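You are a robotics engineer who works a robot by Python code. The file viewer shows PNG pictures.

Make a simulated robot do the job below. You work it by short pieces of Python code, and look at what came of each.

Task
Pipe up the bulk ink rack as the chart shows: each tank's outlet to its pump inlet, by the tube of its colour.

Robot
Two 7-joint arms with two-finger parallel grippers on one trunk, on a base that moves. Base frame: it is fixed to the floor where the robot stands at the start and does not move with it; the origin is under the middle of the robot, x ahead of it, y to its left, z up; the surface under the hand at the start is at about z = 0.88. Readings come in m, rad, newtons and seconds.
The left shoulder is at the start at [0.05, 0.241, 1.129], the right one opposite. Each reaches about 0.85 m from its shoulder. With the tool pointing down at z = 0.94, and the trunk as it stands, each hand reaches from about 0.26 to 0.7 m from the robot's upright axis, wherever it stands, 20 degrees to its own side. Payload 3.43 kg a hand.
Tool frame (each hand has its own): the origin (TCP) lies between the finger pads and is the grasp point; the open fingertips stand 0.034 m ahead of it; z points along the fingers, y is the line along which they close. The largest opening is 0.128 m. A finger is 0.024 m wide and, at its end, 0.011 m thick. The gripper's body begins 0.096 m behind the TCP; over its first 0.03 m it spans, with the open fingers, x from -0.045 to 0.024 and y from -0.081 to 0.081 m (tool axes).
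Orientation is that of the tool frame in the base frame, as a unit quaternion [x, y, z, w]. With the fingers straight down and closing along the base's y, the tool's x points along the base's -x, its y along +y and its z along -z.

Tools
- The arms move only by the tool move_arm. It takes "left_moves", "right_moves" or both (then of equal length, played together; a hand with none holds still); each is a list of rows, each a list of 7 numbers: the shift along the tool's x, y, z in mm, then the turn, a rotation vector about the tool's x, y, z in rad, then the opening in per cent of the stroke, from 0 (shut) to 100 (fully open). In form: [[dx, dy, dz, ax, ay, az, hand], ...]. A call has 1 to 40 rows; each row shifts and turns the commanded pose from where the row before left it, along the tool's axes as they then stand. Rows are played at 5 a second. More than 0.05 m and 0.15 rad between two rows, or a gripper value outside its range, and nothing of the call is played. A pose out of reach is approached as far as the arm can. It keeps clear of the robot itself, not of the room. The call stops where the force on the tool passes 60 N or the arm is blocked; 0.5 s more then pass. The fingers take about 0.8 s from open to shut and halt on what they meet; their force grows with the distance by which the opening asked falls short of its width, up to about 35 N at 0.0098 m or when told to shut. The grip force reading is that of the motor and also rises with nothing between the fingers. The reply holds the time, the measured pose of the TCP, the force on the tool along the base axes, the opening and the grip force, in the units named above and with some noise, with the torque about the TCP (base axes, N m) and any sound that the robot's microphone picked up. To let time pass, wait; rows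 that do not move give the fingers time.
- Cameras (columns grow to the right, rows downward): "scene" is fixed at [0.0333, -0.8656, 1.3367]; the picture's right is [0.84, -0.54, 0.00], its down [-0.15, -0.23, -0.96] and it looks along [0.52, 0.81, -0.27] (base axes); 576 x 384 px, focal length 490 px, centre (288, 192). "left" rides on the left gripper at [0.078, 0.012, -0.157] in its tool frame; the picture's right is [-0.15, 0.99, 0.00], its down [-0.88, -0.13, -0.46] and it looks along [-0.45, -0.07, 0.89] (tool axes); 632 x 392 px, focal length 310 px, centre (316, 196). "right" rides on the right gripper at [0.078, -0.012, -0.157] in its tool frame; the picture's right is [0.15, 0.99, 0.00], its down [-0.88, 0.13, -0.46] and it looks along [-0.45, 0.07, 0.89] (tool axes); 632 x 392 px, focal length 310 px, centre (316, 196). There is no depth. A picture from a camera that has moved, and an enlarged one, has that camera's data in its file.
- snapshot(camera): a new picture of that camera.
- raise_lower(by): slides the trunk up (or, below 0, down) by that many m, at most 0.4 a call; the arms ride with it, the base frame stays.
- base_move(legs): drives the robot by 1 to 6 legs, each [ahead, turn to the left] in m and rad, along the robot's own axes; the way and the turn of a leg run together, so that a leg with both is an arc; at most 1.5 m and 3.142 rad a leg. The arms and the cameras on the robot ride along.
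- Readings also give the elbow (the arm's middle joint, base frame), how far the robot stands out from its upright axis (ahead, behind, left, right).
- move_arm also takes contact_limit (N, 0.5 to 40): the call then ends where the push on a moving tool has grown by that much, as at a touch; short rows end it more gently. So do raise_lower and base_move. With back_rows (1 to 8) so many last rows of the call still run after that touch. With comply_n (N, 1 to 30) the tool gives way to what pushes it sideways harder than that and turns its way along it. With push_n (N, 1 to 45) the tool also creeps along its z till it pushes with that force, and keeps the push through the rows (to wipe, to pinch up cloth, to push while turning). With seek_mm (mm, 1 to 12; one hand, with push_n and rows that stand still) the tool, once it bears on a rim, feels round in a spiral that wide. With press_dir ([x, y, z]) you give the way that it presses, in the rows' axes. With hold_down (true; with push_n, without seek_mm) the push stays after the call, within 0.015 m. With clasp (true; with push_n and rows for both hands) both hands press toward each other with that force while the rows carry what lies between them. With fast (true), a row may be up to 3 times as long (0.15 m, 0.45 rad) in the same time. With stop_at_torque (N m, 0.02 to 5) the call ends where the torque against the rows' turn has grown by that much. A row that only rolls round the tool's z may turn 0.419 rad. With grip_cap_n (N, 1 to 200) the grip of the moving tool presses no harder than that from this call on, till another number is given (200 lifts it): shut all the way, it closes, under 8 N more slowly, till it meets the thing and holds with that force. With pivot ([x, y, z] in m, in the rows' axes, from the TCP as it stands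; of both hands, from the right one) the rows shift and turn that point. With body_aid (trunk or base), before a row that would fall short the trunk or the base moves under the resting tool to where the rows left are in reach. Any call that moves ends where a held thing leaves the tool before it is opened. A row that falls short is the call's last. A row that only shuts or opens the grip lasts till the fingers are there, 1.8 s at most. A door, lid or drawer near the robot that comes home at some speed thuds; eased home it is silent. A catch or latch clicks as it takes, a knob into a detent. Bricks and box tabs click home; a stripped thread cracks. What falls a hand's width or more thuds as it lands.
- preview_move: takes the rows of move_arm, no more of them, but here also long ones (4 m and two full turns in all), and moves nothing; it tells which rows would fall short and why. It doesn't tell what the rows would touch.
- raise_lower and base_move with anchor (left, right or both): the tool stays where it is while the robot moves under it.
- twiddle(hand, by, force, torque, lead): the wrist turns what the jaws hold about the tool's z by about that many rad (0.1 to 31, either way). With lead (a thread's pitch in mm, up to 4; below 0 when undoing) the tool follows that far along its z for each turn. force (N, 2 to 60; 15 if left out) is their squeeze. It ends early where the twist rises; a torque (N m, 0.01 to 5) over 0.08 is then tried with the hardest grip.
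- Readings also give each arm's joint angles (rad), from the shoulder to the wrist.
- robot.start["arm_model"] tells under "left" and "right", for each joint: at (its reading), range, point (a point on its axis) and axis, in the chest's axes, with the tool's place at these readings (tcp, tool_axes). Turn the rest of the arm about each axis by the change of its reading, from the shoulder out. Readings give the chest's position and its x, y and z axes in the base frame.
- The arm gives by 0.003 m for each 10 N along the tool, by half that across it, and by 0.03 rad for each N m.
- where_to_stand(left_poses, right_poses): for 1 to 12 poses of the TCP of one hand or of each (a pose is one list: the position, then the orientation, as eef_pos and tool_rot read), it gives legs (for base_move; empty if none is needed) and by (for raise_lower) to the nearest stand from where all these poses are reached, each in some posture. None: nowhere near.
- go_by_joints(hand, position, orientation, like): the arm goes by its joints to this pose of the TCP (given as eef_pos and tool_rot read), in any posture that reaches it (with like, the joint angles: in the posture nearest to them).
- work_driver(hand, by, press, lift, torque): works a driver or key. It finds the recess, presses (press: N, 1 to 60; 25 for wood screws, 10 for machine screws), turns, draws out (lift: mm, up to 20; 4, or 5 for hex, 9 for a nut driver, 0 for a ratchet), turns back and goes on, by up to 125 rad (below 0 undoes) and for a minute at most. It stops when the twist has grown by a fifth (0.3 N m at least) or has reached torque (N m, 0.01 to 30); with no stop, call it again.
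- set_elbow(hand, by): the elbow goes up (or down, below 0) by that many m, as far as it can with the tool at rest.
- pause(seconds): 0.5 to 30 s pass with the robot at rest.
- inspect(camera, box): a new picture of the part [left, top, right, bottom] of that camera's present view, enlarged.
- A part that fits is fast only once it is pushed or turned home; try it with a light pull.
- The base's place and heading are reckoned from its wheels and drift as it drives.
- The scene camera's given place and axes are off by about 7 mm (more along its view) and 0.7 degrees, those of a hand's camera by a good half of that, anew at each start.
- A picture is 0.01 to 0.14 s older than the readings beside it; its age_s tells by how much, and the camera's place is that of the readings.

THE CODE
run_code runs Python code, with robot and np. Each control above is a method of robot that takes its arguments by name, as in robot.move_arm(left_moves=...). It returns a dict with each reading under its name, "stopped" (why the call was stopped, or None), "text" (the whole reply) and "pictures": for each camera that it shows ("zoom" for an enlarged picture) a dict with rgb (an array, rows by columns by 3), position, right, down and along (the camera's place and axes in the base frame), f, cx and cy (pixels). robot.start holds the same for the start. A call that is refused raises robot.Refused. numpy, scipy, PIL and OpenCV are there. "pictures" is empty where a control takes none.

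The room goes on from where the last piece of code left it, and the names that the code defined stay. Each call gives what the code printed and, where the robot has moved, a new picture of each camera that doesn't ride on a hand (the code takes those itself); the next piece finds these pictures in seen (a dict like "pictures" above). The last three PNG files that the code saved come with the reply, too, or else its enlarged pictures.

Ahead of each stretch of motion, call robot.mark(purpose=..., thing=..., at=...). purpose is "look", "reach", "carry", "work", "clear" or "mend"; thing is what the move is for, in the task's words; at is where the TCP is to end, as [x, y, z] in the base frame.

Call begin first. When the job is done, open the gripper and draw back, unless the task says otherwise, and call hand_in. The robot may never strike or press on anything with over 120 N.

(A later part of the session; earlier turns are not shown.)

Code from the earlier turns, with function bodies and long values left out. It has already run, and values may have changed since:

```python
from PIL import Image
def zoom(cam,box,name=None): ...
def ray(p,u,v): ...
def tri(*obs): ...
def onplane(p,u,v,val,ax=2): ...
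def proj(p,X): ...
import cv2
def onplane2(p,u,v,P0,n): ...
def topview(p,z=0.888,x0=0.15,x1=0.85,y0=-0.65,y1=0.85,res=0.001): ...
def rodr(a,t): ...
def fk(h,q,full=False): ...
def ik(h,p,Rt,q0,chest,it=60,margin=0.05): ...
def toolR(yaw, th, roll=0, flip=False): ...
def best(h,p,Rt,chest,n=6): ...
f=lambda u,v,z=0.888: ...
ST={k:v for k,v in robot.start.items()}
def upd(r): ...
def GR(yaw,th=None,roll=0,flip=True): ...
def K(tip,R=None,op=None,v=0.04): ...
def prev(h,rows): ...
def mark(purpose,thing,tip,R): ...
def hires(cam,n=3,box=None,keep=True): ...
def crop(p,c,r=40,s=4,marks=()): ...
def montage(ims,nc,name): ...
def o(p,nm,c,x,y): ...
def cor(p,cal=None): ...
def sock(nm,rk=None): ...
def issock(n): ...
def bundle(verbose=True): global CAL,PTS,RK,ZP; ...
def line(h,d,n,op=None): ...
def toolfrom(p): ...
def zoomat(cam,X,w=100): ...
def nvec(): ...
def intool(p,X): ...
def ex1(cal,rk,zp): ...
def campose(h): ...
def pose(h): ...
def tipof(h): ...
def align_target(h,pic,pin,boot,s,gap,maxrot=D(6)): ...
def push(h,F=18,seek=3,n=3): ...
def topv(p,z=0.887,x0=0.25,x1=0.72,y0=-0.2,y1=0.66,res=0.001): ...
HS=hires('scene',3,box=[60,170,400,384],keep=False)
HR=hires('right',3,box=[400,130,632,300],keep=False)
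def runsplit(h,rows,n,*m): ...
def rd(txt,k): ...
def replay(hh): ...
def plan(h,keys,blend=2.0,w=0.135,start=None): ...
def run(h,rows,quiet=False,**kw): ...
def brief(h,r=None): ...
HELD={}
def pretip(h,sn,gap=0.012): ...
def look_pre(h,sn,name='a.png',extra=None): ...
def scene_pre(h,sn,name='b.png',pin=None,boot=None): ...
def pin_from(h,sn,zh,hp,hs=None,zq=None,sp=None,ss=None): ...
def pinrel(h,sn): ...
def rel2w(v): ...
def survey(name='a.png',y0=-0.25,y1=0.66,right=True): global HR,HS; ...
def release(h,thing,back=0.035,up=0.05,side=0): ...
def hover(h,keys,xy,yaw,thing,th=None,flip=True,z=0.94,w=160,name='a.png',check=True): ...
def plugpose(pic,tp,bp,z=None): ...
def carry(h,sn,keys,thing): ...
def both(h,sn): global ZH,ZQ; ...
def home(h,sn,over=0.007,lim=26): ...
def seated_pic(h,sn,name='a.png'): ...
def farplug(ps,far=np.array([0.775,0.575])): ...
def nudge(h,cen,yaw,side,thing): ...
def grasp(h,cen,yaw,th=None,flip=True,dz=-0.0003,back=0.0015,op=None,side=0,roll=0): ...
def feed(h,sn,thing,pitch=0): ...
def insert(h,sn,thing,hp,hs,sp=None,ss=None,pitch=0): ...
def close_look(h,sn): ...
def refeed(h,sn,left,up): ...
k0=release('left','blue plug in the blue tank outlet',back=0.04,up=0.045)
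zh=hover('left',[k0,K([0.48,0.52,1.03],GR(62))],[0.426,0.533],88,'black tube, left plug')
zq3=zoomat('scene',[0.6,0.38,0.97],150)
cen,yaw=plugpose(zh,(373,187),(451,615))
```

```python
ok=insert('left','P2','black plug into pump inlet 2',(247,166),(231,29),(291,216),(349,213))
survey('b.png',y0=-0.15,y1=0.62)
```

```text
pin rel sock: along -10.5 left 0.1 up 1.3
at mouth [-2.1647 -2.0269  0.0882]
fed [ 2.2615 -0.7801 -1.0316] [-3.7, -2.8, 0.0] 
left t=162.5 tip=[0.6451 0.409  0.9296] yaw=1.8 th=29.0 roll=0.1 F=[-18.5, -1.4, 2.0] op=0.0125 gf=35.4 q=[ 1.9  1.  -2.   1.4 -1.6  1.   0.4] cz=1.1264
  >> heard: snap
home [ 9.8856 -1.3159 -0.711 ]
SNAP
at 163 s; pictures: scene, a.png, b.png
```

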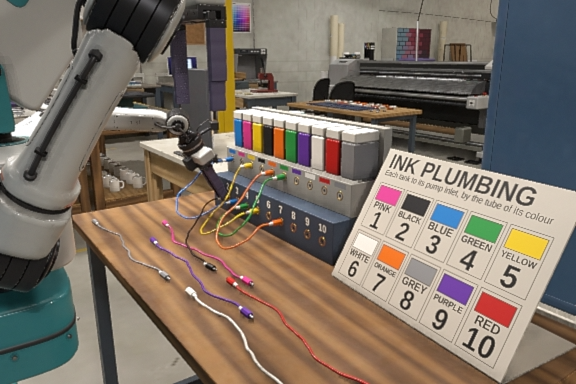

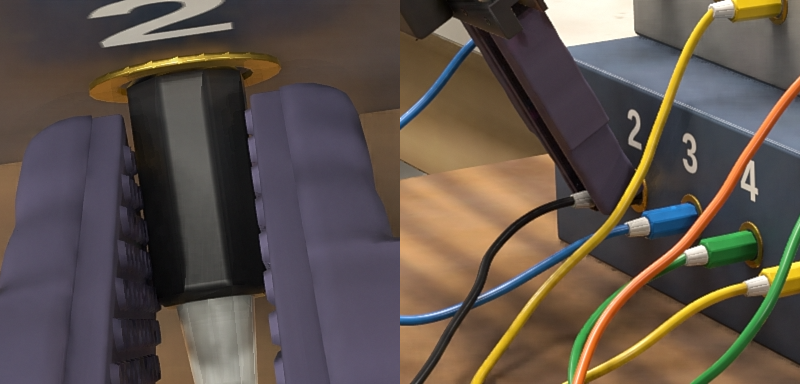

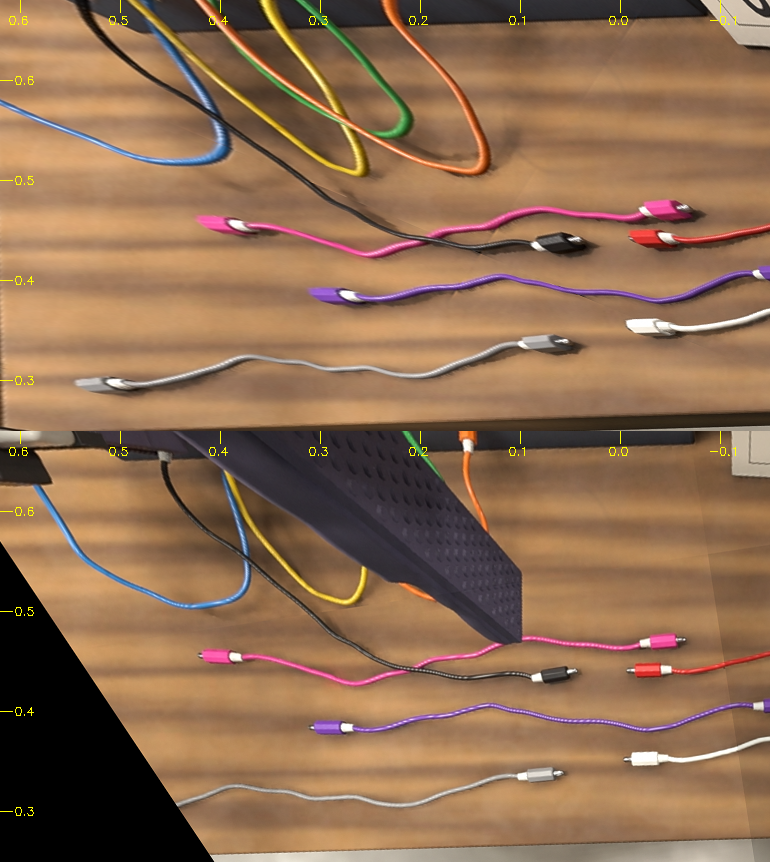

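```python
k0=release('left','black plug in pump inlet 2',back=0.045,up=0.065)
zh=hover('left',[k0,K([0.52,0.37,1.025],GR(-15)),K([0.445,0.12,0.99],GR(-72))],[0.437,0.064],-82,'black tube, free plug',w=200)
```

```text
left t=167.6 tip=[0.436  0.063  0.9389] yaw=-81.9 th=30.0 roll=-0.1 F=[0.1, 0.3, 0.5] op=0.0285 gf=0.1 q=[ 1.9  0.8 -1.9  2.  -1.1  1.  -0.4] cz=1.1259
at 168 s; pictures: scene, a.png
```

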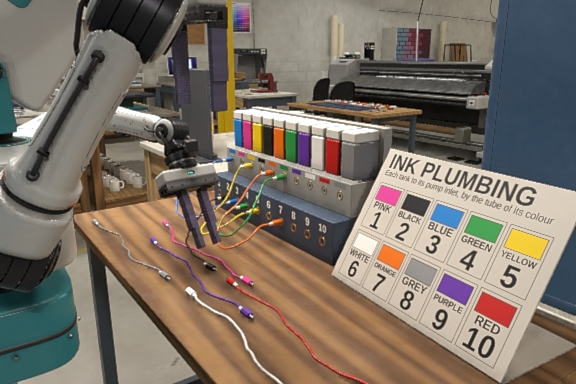

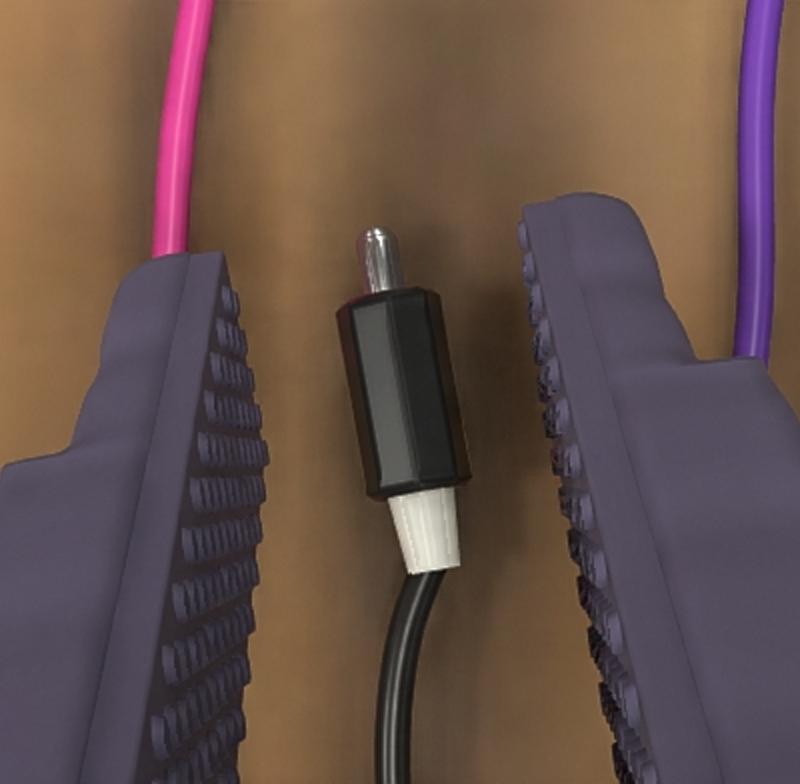

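```python
cen,yaw=plugpose(zh,(375,228),(435,570))
zg=grasp('left',cen,yaw)
carry('left','T4',lambda t,tp:[K(t+[0.003,0.015,0.06],v=0.025),K([0.51,0.23,1.04],GR(-28)),K(tp-nvec()*0.045+[0,-0.003,0.018],GR(0),v=0.035)],'black tube to the black tank outlet')
```

```text
plug [0.4369 0.0641 0.8866] -79.5 len 0.045
left t=170.0 tip=[0.438  0.065  0.8873] yaw=-79.6 th=29.9 roll=-0.3 F=[0.3, -0.4, -0.4] op=0.0124 gf=35.2 q=[ 1.9  0.8 -2.   2.  -1.3  0.8 -0.4] cz=1.1218
e1 [ 2.0047 -0.3354  2.4454] tip err [ 1.3336 -0.5699  0.7606] held [0.0189 0.     0.0467]
left t=173.9 tip=[0.6781 0.2987 1.031 ] yaw=1.5 th=29.9 roll=-0.2 F=[-0.2, -0.7, -1.2] op=0.0125 gf=35.4 q=[ 2.1  0.7 -2.   1.3 -1.4  1.1  0.6] cz=1.1296
pred pin,boot,sock [[250.0, 190.0], [332.0, 804.0], [244.0, 49.0]]
scene pred [[289.0, 215.0], [39.0, 252.0], [349.0, 209.0]]
at 174 s; pictures: scene, a.png
```

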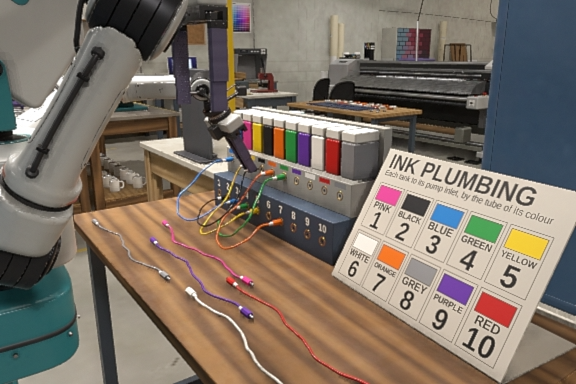

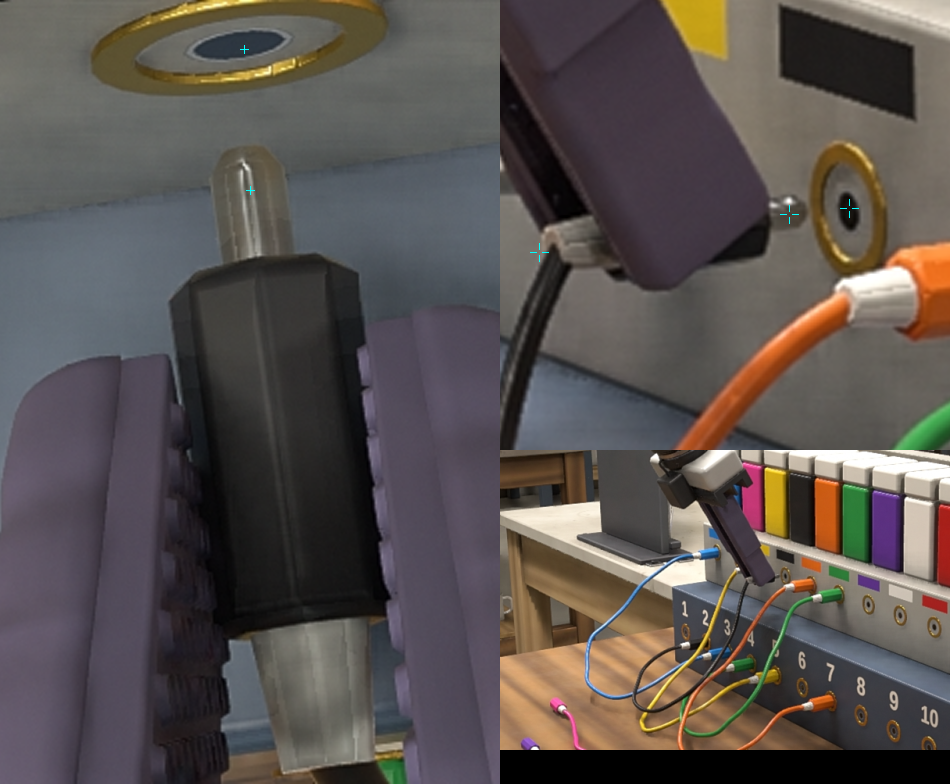

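```python
ok=insert('left','T4','black plug into the black tank outlet',(244,148),(239,45),(305,210),(349,211))
survey('b.png',y0=-0.15,y1=0.62)
```

```text
pin rel sock: along -7.8 left 0.6 up 1.1
at mouth [-2.6604 -0.0954  0.4771]
fed [2.8119 0.2529 0.0351] [-2.7, 0.1, 0.1] 
left t=178.1 tip=[0.6972 0.2989 1.0298] yaw=1.4 th=29.4 roll=-0.1 F=[-9.2, -1.2, -0.3] op=0.0124 gf=35.3 q=[ 2.   0.6 -2.   1.1 -1.4  1.2  0.5] cz=1.1296
  >> heard: snap
home [11.258   0.2036 -0.3502]
SNAP
at 178 s; pictures: scene, a.png, b.png
```

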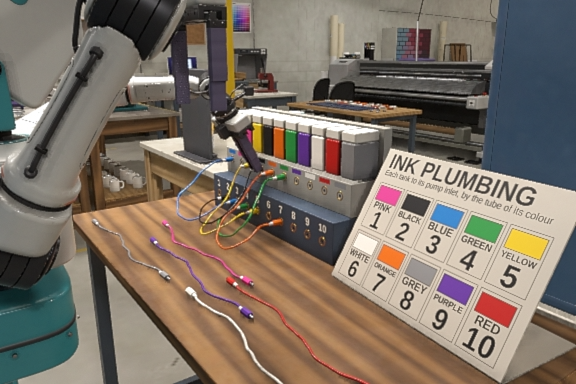

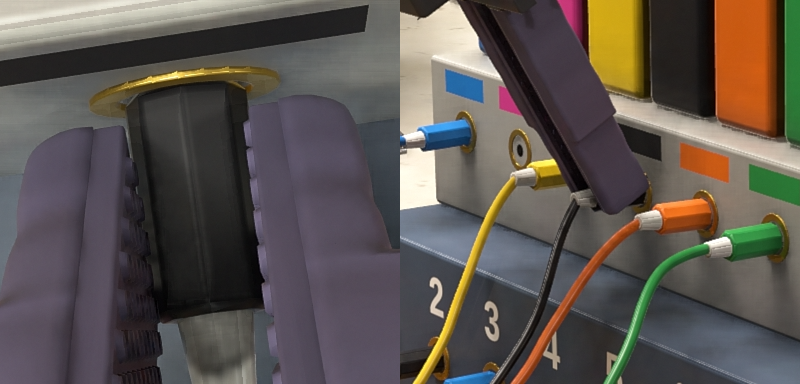

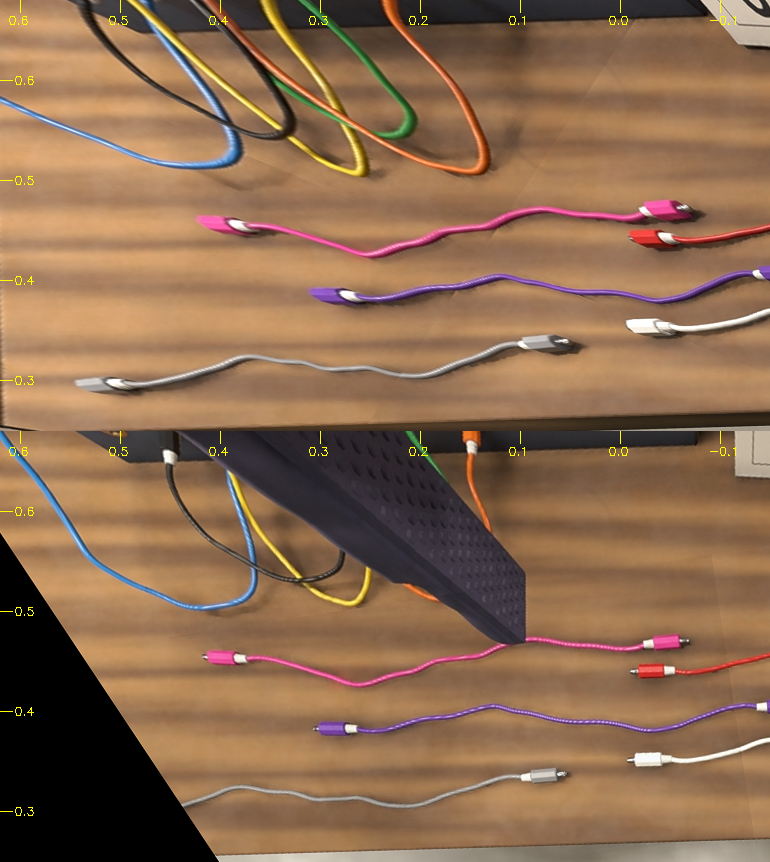

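```python
HUE={'blue':(98,112),'yellow':(22,34),'green':(50,80),'orange':(5,13),'pink':(155,172),'purple':(125,145),'red':(175,184)}
def cmask(p,col):
    hsv=cv2.cvtColor(p['rgb'],cv2.COLOR_RGB2HSV).astype(int);a,b=HUE[col];h=hsv[...,0];h=np.where(h<5,h+180,h)
    return (h>=a)&(h<=b)&(hsv[...,1]>(165 if col in('orange','yellow') else 115))&(hsv[...,2]>80)
def carve(col,pics,lo,hi,st=0.002):
    g=np.stack(np.meshgrid(*[np.arange(a,b,st) for a,b in zip(lo,hi)],indexing='ij'),-1).reshape(-1,3)
    for p in pics:
        c=cor(p);m=cv2.dilate(cmask(p,col).astype(np.uint8),np.ones((2,2),np.uint8));d=g-c['position'];z=d@c['along']
        u=(c['cx']+c['f']*(d@c['right'])/z).astype(int);v=(c['cy']+c['f']*(d@c['down'])/z).astype(int)
        ok=(u>=0)&(v>=0)&(u<m.shape[1])&(v<m.shape[0]);g=g[ok][m[v[ok],u[ok]]>0]
    return g
def plot3(gs,name='a.png'):
    im=np.full((620,760,3),255,np.uint8)
    for col,g in gs.items():
        cc={'blue':(0,90,255),'yellow':(200,180,0),'green':(0,160,0),'orange':(255,120,0),'pink':(255,60,170),'purple':(120,0,200),'red':(220,0,0)}[col]
        for x,y,z in g:
            cv2.circle(im,(int((0.58-y)*1000),int((0.72-x)*1000)),1,cc,-1);cv2.circle(im,(int((x-0.4)*1000)+20,int((1.06-z)*1000)+400),1,cc,-1);cv2.circle(im,(int((0.58-y)*500)+380,int((1.06-z)*1000)+400),1,cc,-1)
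    for k in range(1,11):
        s=sock(f'P{k}');cv2.putText(im,str(k),(int((0.58-s[1])*1000)-4,int((0.72-s[0])*1000)-4),0,0.4,(0,0,0),1);cv2.line(im,(int((0.58-s[1])*1000),60),(int((0.58-s[1])*1000),330),(220,220,220),1)
    for x in (0.45,0.5,0.55,0.6,0.65):
        cv2.putText(im,str(x),(0,int((0.72-x)*1000)+4),0,0.4,(0,0,0),1);cv2.putText(im,str(x),(int((x-0.4)*1000)+8,600),0,0.4,(0,0,0),1)
    for z in (0.88,0.93,0.98,1.03): cv2.putText(im,str(z),(0,int((1.06-z)*1000)+404),0,0.4,(0,0,0),1)
    Image.fromarray(im).save(name)
g=carve('blue',[HS,HR],(0.44,0.33,0.88),(0.68,0.56,1.05));plot3({'blue':g})
```

```text
at 178 s; pictures: a.png
```

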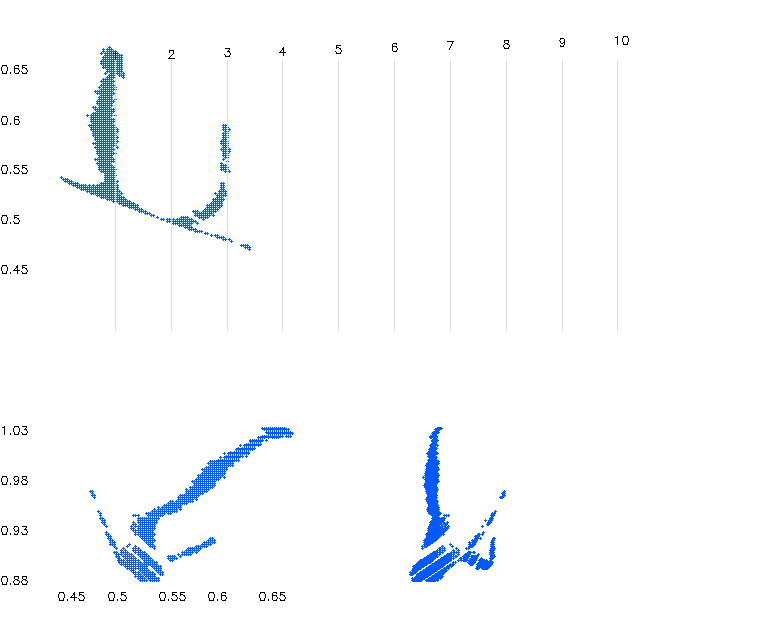

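```python
k0=release('left','black plug in the black tank outlet',back=0.04,up=0.045)
zh=hover('left',[k0,K([0.48,0.375,1.03],GR(62))],[0.455,0.401],87,'pink tube, left plug')
```

```text
left t=182.9 tip=[0.4551 0.4003 0.9413] yaw=87.1 th=30.2 roll=0.0 F=[-0.2, -0.1, 0.7] op=0.028 gf=0.0 q=[ 2.2  0.8 -2.3  1.8 -1.6  1.6  2.4] cz=1.1302
at 183 s; pictures: scene, a.png
```

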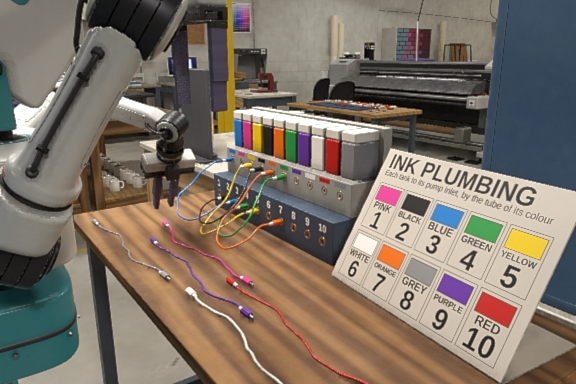

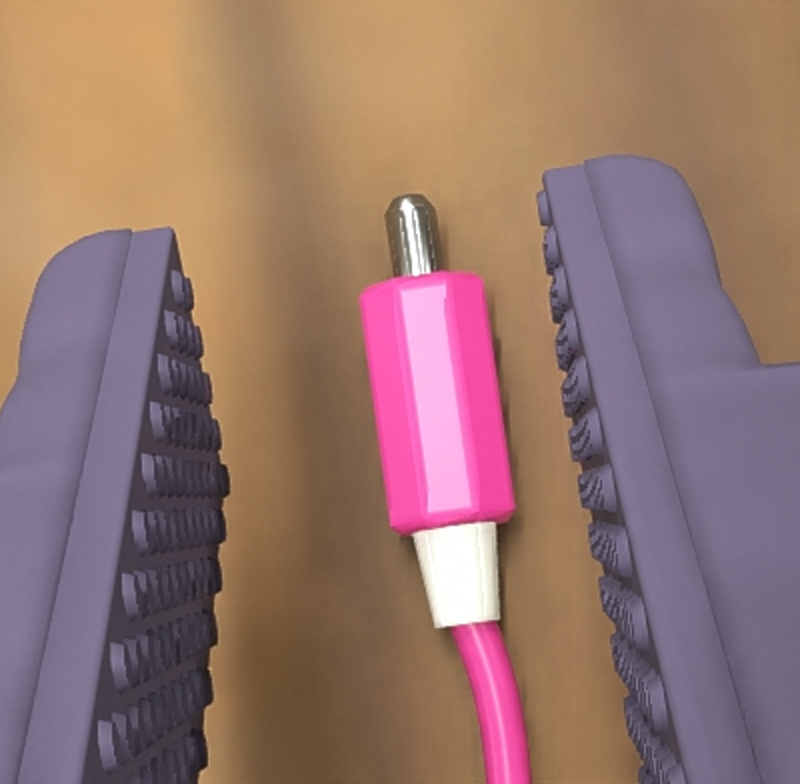

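```python
cen,yaw=plugpose(zh,(409,195),(467,624))
zg=grasp('left',cen,yaw)
carry('left','P1',lambda t,tp:[K(t+[0,0.0,0.06],GR(yaw-10),v=0.025),K([0.48,0.425,0.985],GR(25),v=0.03),K([0.575,0.436,0.975],GR(2),v=0.035),K(tp+rel2w([-0.008,-0.024,0.022]),GR(2),v=0.025)],'pink tube to pump inlet 1')
w1=zoomat('left',sock('P1')-nvec()*0.03,260);Image.fromarray(w1['rgb']).save('b.png')
```

```text
plug [0.4582 0.3995 0.8866] 87.1 len 0.0453
left t=185.2 tip=[0.4581 0.3968 0.886 ] yaw=87.4 th=29.8 roll=-0.1 F=[0.4, 0.2, -0.5] op=0.0127 gf=34.6 q=[ 2.   0.8 -2.2  1.8 -1.7  1.6  2.4] cz=1.13
e1 [-1.9026  0.2717  1.5799] tip err [-0.0103 -1.129  -0.5219] held [0.0212 0.     0.0465]
left t=189.3 tip=[0.621  0.4637 0.9279] yaw=2.0 th=30.2 roll=0.0 F=[0.1, -1.0, 0.5] op=0.0126 gf=35.1 q=[ 2.   1.1 -2.1  1.4 -1.5  1.   0.3] cz=1.1291
pred pin,boot,sock [[251.0, 187.0], [333.0, 804.0], [235.0, 41.0]]
scene pred [[288.0, 214.0], [48.0, 258.0], [342.0, 197.0]]
at 190 s; pictures: scene, a.png, b.png
```

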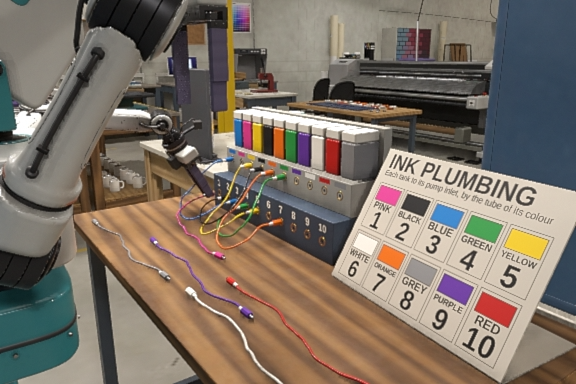

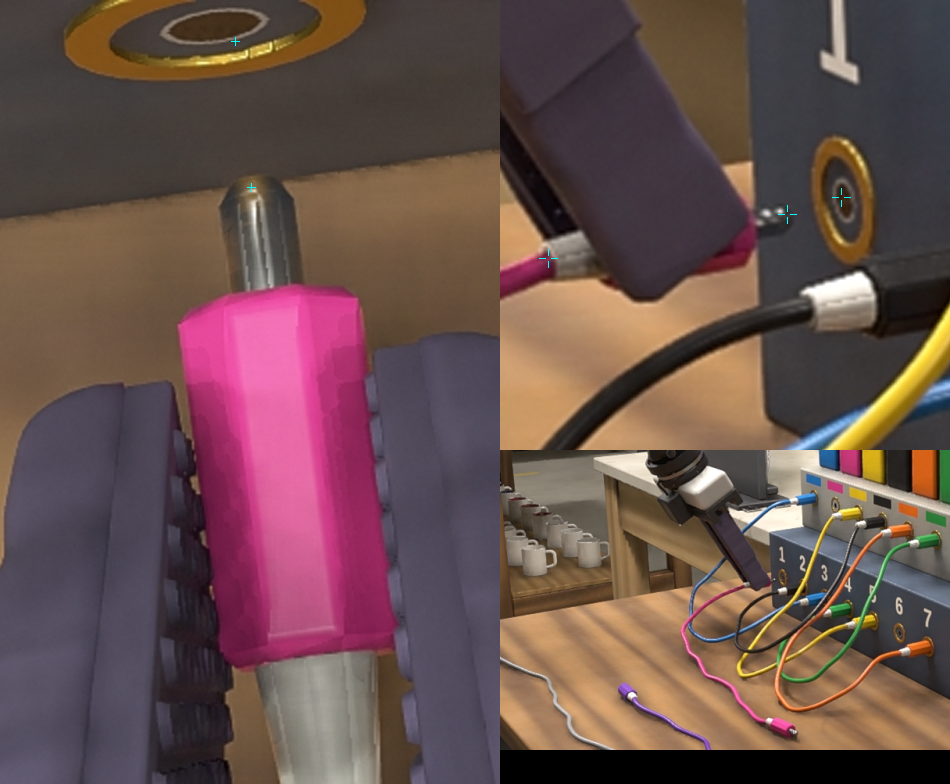

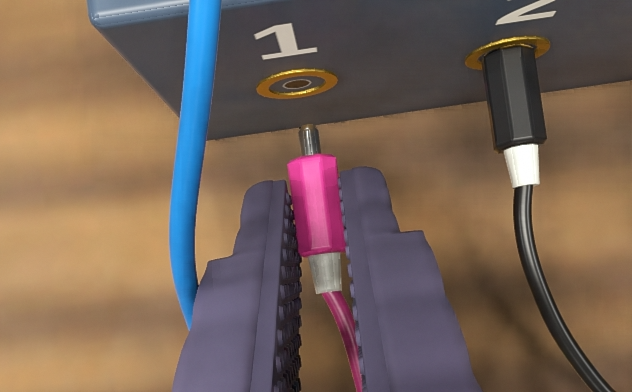

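```python
ok=insert('left','P1','pink plug into pump inlet 1',(254,179),(215,26),(290,217),(343,200))
survey('b.png',y0=-0.15,y1=0.62)
```

```text
pin rel sock: along -11.2 left -1.4 up -0.9
at mouth [-2.7394 -0.8899 -0.2319]
fed [ 2.7953 -0.545   1.9792] [-3.1, -0.2, -2.2] 
left t=193.6 tip=[0.6421 0.4648 0.9304] yaw=1.9 th=29.0 roll=0.2 F=[-14.4, -3.4, -0.3] op=0.0126 gf=34.5 q=[ 2.   1.  -2.1  1.3 -1.4  1.   0.3] cz=1.1299
  >> heard: snap
home [ 9.942  -1.0333  1.0975]
SNAP
at 194 s; pictures: scene, a.png, b.png
```

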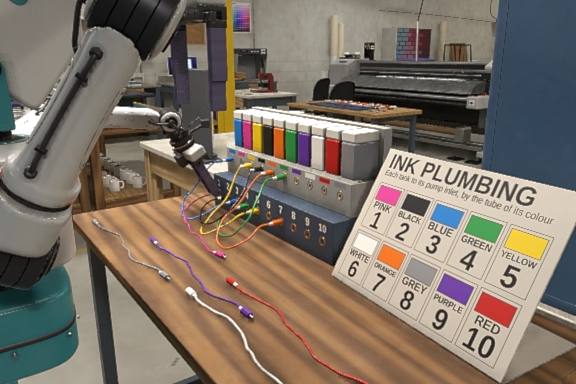

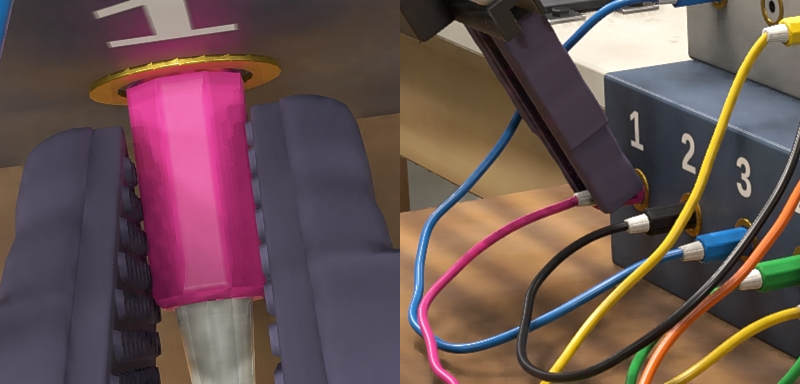

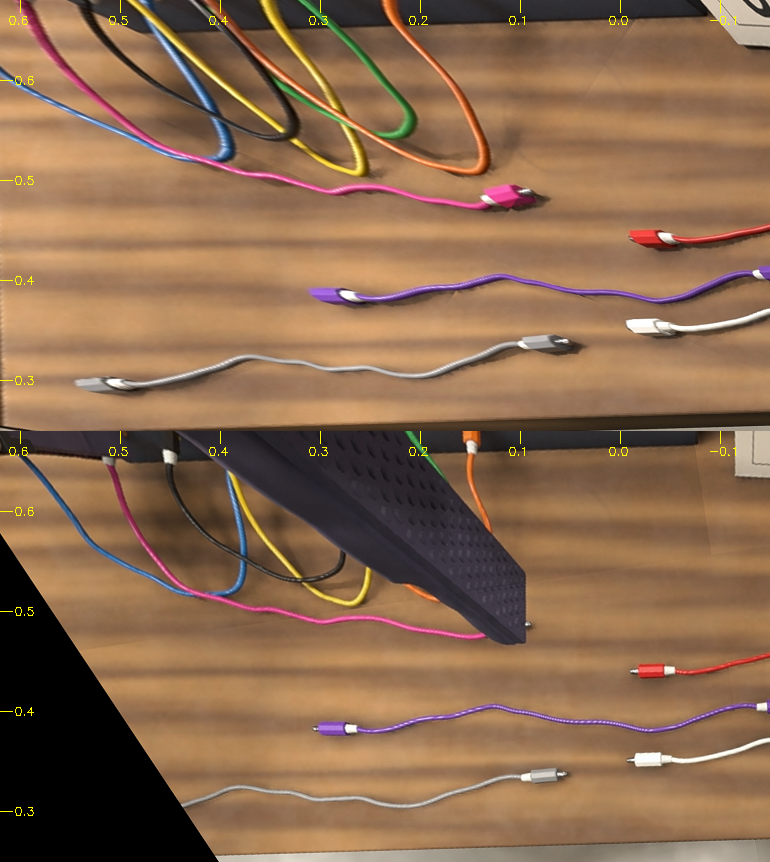

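```python
k0=release('left','pink plug in pump inlet 1',back=0.04,up=0.065,side=-0.012)
zh=hover('left',[k0,K([0.53,0.39,1.03],GR(-15)),K([0.485,0.16,1.0],GR(-68))],[0.482,0.11],-77,'pink tube, free plug',w=200)
```

```text
left t=198.8 tip=[0.4814 0.1084 0.9416] yaw=-76.9 th=29.9 roll=0.0 F=[0.5, 0.4, 0.8] op=0.0288 gf=0.1 q=[ 2.   0.9 -1.9  1.8 -1.1  1.  -0.5] cz=1.1279
at 199 s; pictures: scene, a.png
```

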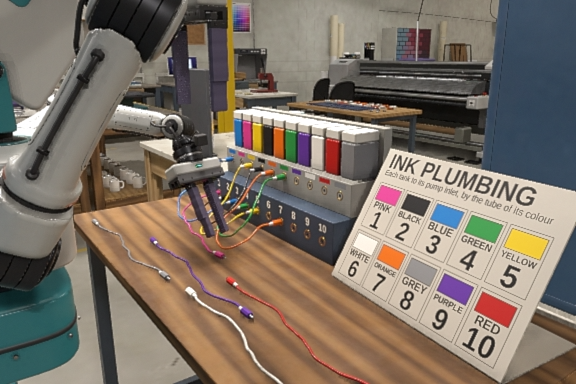

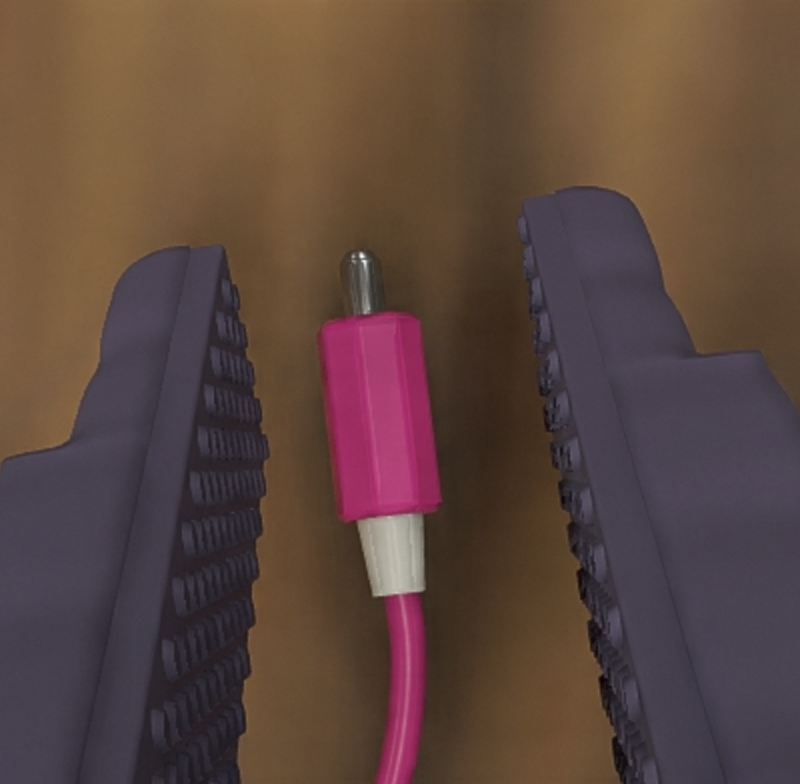

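```python
cen,yaw=plugpose(zh,(358,251),(399,594))
zg=grasp('left',cen,yaw,side=-0.001)
carry('left','T2',lambda t,tp:[K(t+[-0.005,0.01,0.07],v=0.025),K([0.51,0.32,1.05],GR(-28)),K(tp-nvec()*0.05+[0,-0.003,0.02],GR(0),v=0.035)],'pink tube to the pink tank outlet')
```

```text
plug [0.4853 0.1134 0.8866] -77.7 len 0.0452
left t=201.0 tip=[0.4846 0.1139 0.8879] yaw=-77.9 th=30.1 roll=0.1 F=[0.2, 0.3, 0.1] op=0.0123 gf=34.5 q=[ 1.9  0.9 -2.   1.8 -1.1  0.9 -0.6] cz=1.1281
e1 [ 0.7771 -2.1475  1.1369] tip err [ 0.5734 -0.769   1.3645] held [ 0.0185 -0.      0.0473]
left t=205.3 tip=[0.6745 0.4101 1.0305] yaw=1.5 th=29.8 roll=0.0 F=[0.0, -1.7, -0.6] op=0.0123 gf=34.9 q=[ 2.1  0.8 -2.1  1.1 -1.4  1.1  0.3] cz=1.1286
pred pin,boot,sock [[250.0, 193.0], [332.0, 805.0], [238.0, 45.0]]
scene pred [[288.0, 216.0], [47.0, 248.0], [345.0, 203.0]]
at 205 s; pictures: scene, a.png
```

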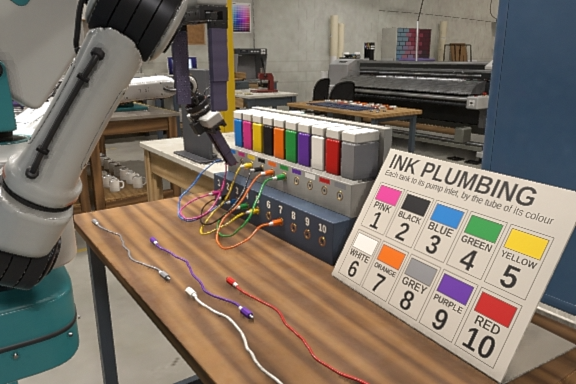

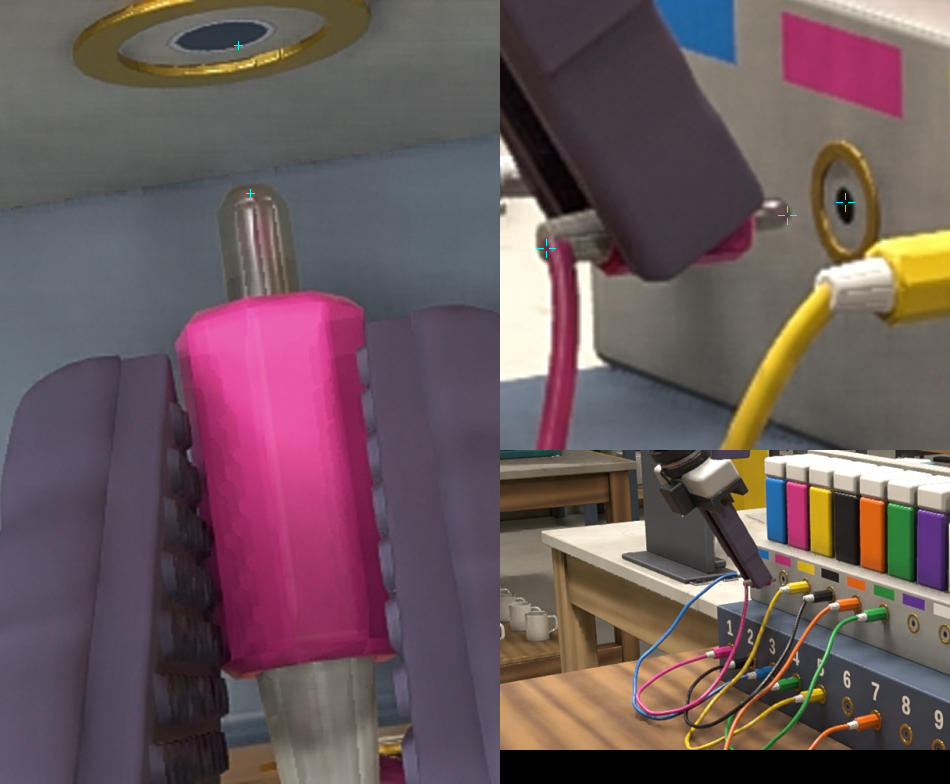

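```python
ok=insert('left','T2','pink plug into the pink tank outlet',(251,187),(222,35),(288,212),(345,205))
survey('b.png',y0=-0.55,y1=0.6)
```

```text
pin rel sock: along -11.5 left -0.6 up 0.3
at mouth [-1.3395 -0.1872  0.8893]
fed [ 1.8792 -0.0138  0.7542] [-1.9, -3.0, -1.3] 
left t=209.5 tip=[0.6956 0.4099 1.0297] yaw=1.6 th=29.2 roll=0.2 F=[-13.2, -1.7, 0.2] op=0.0123 gf=35.0 q=[ 2.   0.7 -2.   1.  -1.3  1.2  0.2] cz=1.13
  >> heard: snap
home [ 9.5785 -1.4092 -0.6177]
SNAP
at 210 s; pictures: scene, a.png, b.png
```

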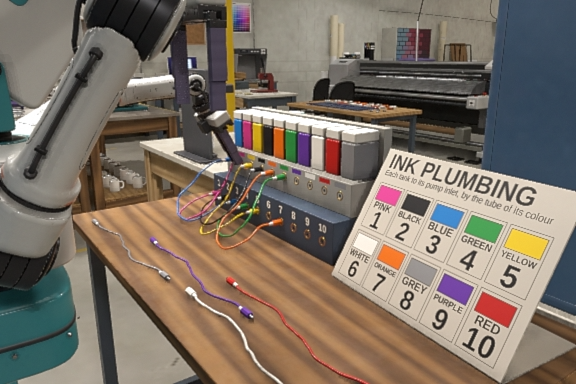

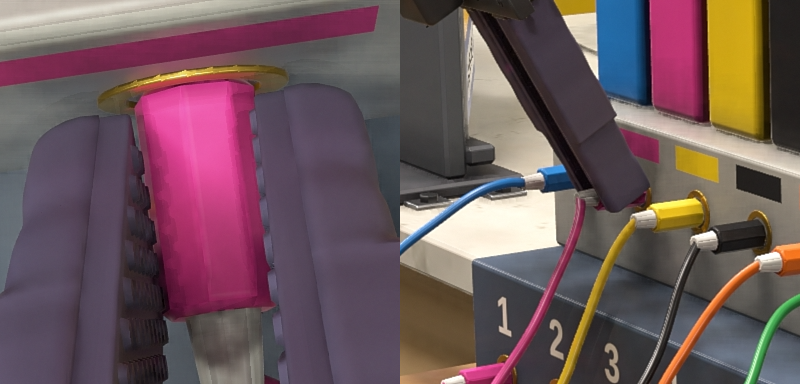

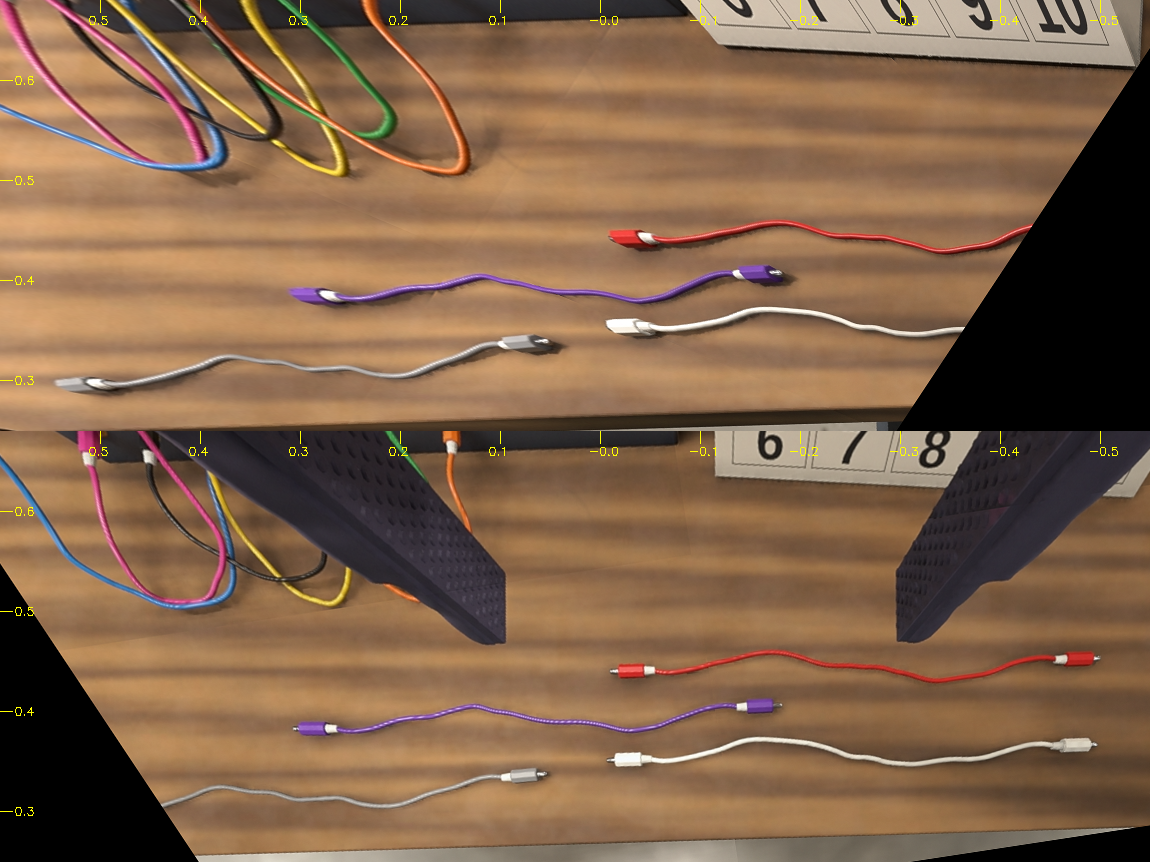

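```python
t=tipof('left');k0=K(t+rel2w([-0.04,0,0.045]),None,v=0.025)
keys=[k0,K([0.50,0.2,1.03],GR(-40)),K([0.43,-0.06,0.955],GR(-80)),K([0.406,-0.16,0.935],GR(-88),v=0.03)]
rows,ps=plan('left',keys+[K([0.406,-0.16,0.887],GR(-88))]);prev('left',rows)
q=np.array(ST['left_joint angles']);ch=np.array(ST['chest position'])
fing=[np.array([0.352,-0.121+s*0.075,z]) for s in(1,-1) for z in(1.258,1.3)]
def segd(P_,a,b):
    u=np.clip((P_-a)@(b-a)/((b-a)@(b-a)),0,1);return np.linalg.norm(P_-a-u*(b-a))
out=[]
for p,R in ps:
    q,e=ik('left',p,R,q,ch,it=15);pts=fk('left',q,True)[2]+ch
    out.append(min(min(segd(f,pts[3],pts[5]),segd(f,pts[5],p)) for f in fing))
print(np.round(out,2))
```

```text
23 rows; every row is in reach
[0.47 0.48 0.48 0.47 0.45 0.43 0.4  0.38 0.35 0.33 0.3  0.28 0.25 0.23 0.2  0.18 0.15 0.13 0.12 0.11 0.12 0.14 0.15]
at 210 s; pictures: scene
```

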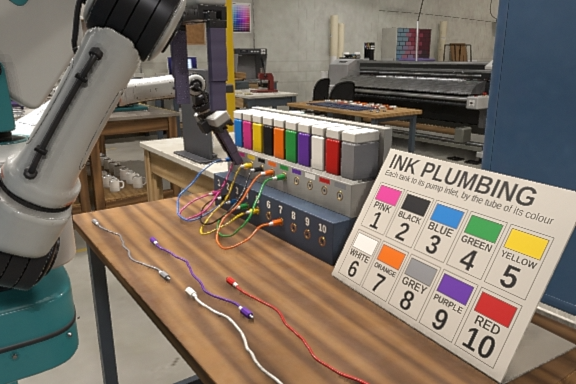

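```python
k0=release('left','pink plug in the pink tank outlet',back=0.04,up=0.045)
zh=hover('left',[k0,K([0.50,0.2,1.03],GR(-40)),K([0.435,-0.06,0.955],GR(-80))],[0.406,-0.16],-88,'purple tube, right plug',z=0.935,w=200)
```

```text
left t=215.5 tip=[ 0.406  -0.1616  0.935 ] yaw=-87.9 th=30.0 roll=-0.0 F=[0.3, 0.5, -0.1] op=0.0282 gf=0.0 q=[ 1.9  0.1 -1.8  1.6 -1.2  0.9 -0.1] cz=1.128
at 215 s; pictures: scene, a.png
```

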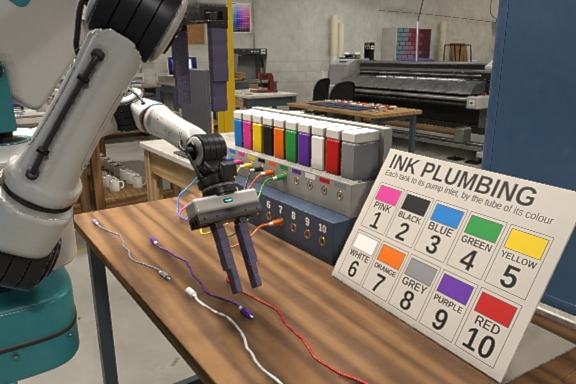

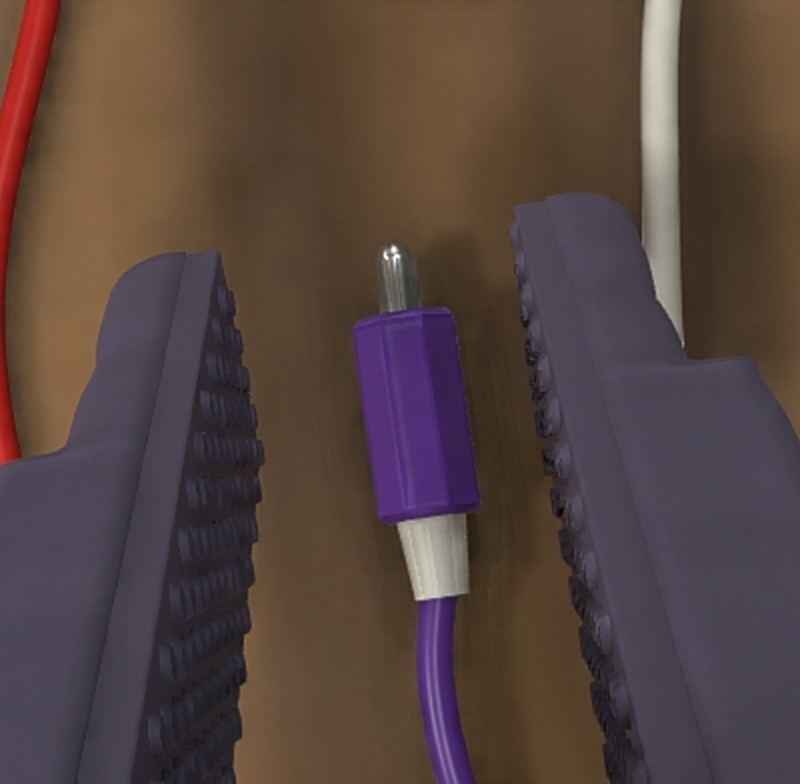

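```python
cen,yaw=plugpose(zh,(393,245),(442,597))
zg=grasp('left',cen,yaw)
carry('left','P9',lambda t,tp:[K(t+[0.01,0.01,0.045],v=0.025),K([0.53,-0.04,0.95],GR(-45),v=0.035),K(tp-nvec()*0.035+[0,-0.006,0.008],GR(-3),v=0.03)],'purple tube to pump inlet 9')
```

```text
plug [ 0.4047 -0.1574  0.8866] -87.6 len 0.0452
left t=217.4 tip=[ 0.4032 -0.1561  0.8881] yaw=-87.5 th=30.1 roll=0.0 F=[-0.1, -0.3, -0.6] op=0.0125 gf=35.1 q=[ 1.8  0.1 -1.9  1.7 -1.3  0.8 -0.1] cz=1.128
e1 [0.275  1.3352 1.4588] tip err [-1.348  -0.2637  1.5848] held [ 0.0189 -0.      0.0478]
left t=221.2 tip=[0.6359 0.018  0.9311] yaw=1.5 th=30.2 roll=-0.2 F=[-0.7, 0.4, -0.4] op=0.0125 gf=34.7 q=[ 2.1  0.  -2.2  1.3 -1.4  1.   1.3] cz=1.1301
pred pin,boot,sock [[250.0, 194.0], [332.0, 805.0], [244.0, 54.0]]
scene pred [[299.0, 206.0], [18.0, 278.0], [365.0, 189.0]]
at 222 s; pictures: scene, a.png
```

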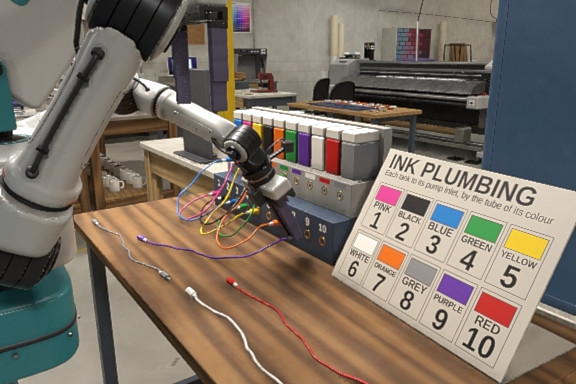

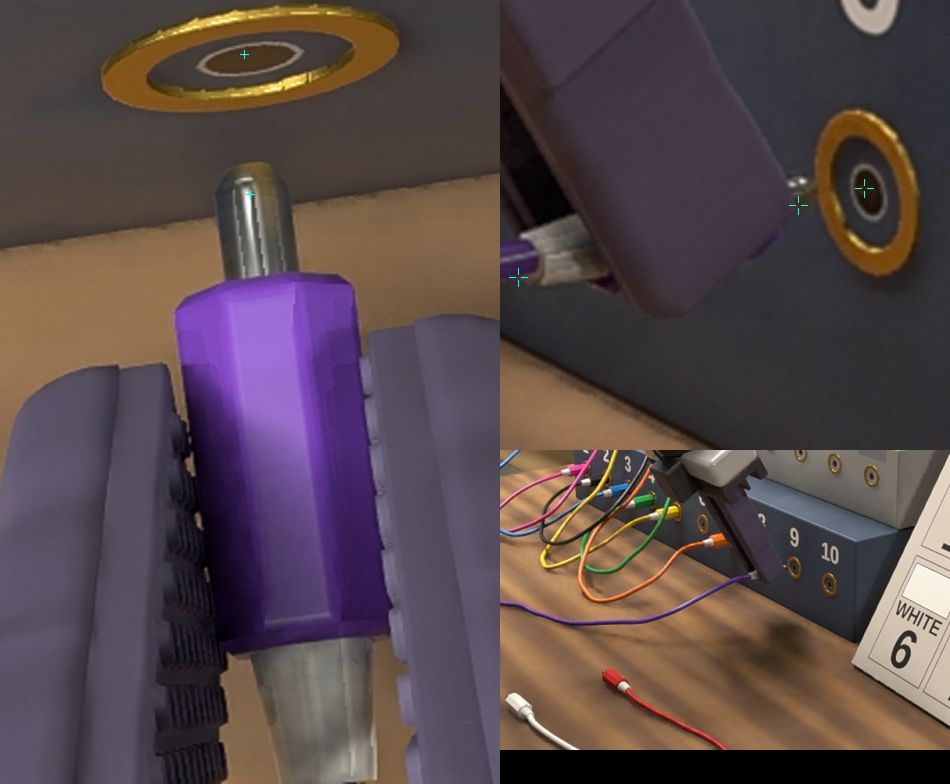

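```python
ok=insert('left','P9','purple plug into pump inlet 9',(248,166),(250,59),(314,190),(367,192))
survey('b.png',y0=-0.15,y1=0.62)
```

```text
pin rel sock: along -8.3 left 1.1 up 1.7
at mouth [-1.5574 -0.2254  0.4816]
fed [0.9408 0.5693 0.6048] [-3.9, 1.2, 2.0] 
left t=226.1 tip=[0.654  0.0179 0.9288] yaw=1.7 th=29.1 roll=-0.4 F=[-16.9, 2.9, 2.8] op=0.0125 gf=35.4 q=[ 2.   0.  -2.2  1.2 -1.4  1.   1.2] cz=1.1289
  >> heard: snap
home [ 9.836   0.5749 -1.0973]
SNAP
at 226 s; pictures: scene, a.png, b.png
```

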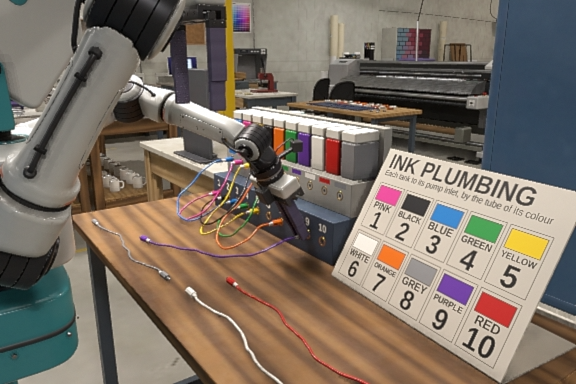

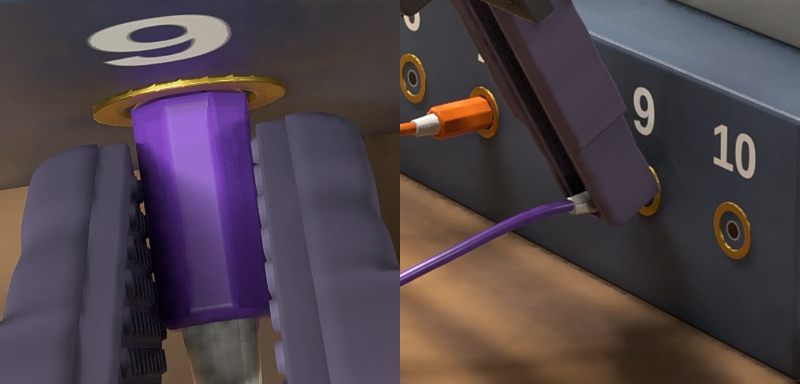

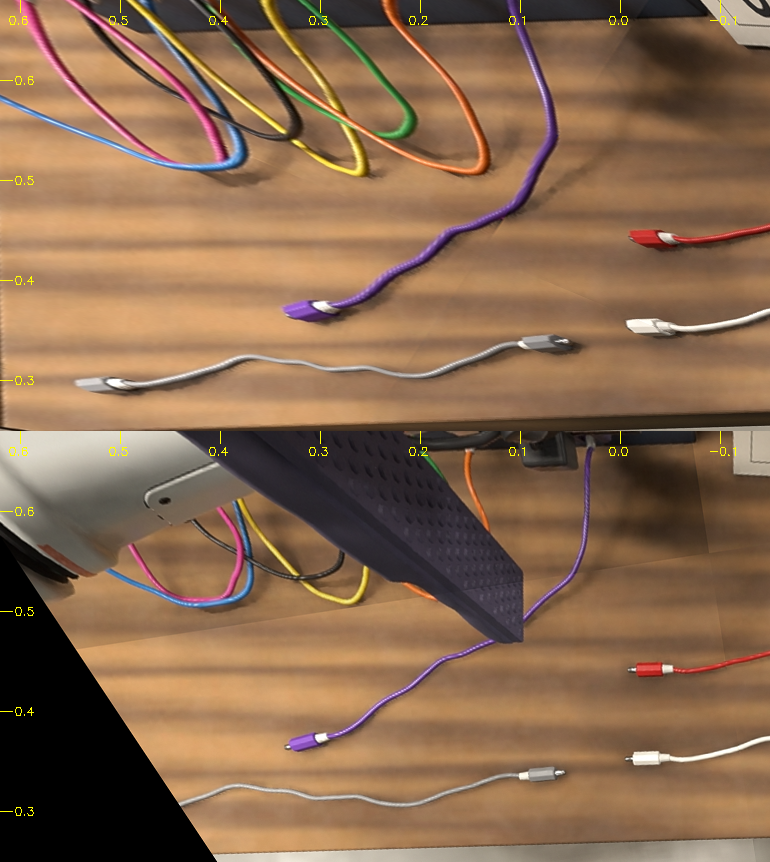

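```python
t=tipof('left');k0=K(t+rel2w([-0.04,0,0.055]),None,v=0.025)
for yw,th in ((104,30),(108,30),(98,30),(104,26)):
    keys=[k0,K([0.45,0.2,0.985],GR(55,th)),K([0.369,0.318,0.935],GR(yw,th),v=0.03)]
    rows,ps=plan('left',keys+[K([0.369,0.318,0.887],GR(yw,th))]);print(yw,th,end=' ');prev('left',rows)
```

```text
104 30 20 rows; every row is in reach
108 30 20 rows; every row is in reach
98 30 19 rows; every row is in reach
104 26 20 rows; every row is in reach
at 226 s; pictures: scene
```

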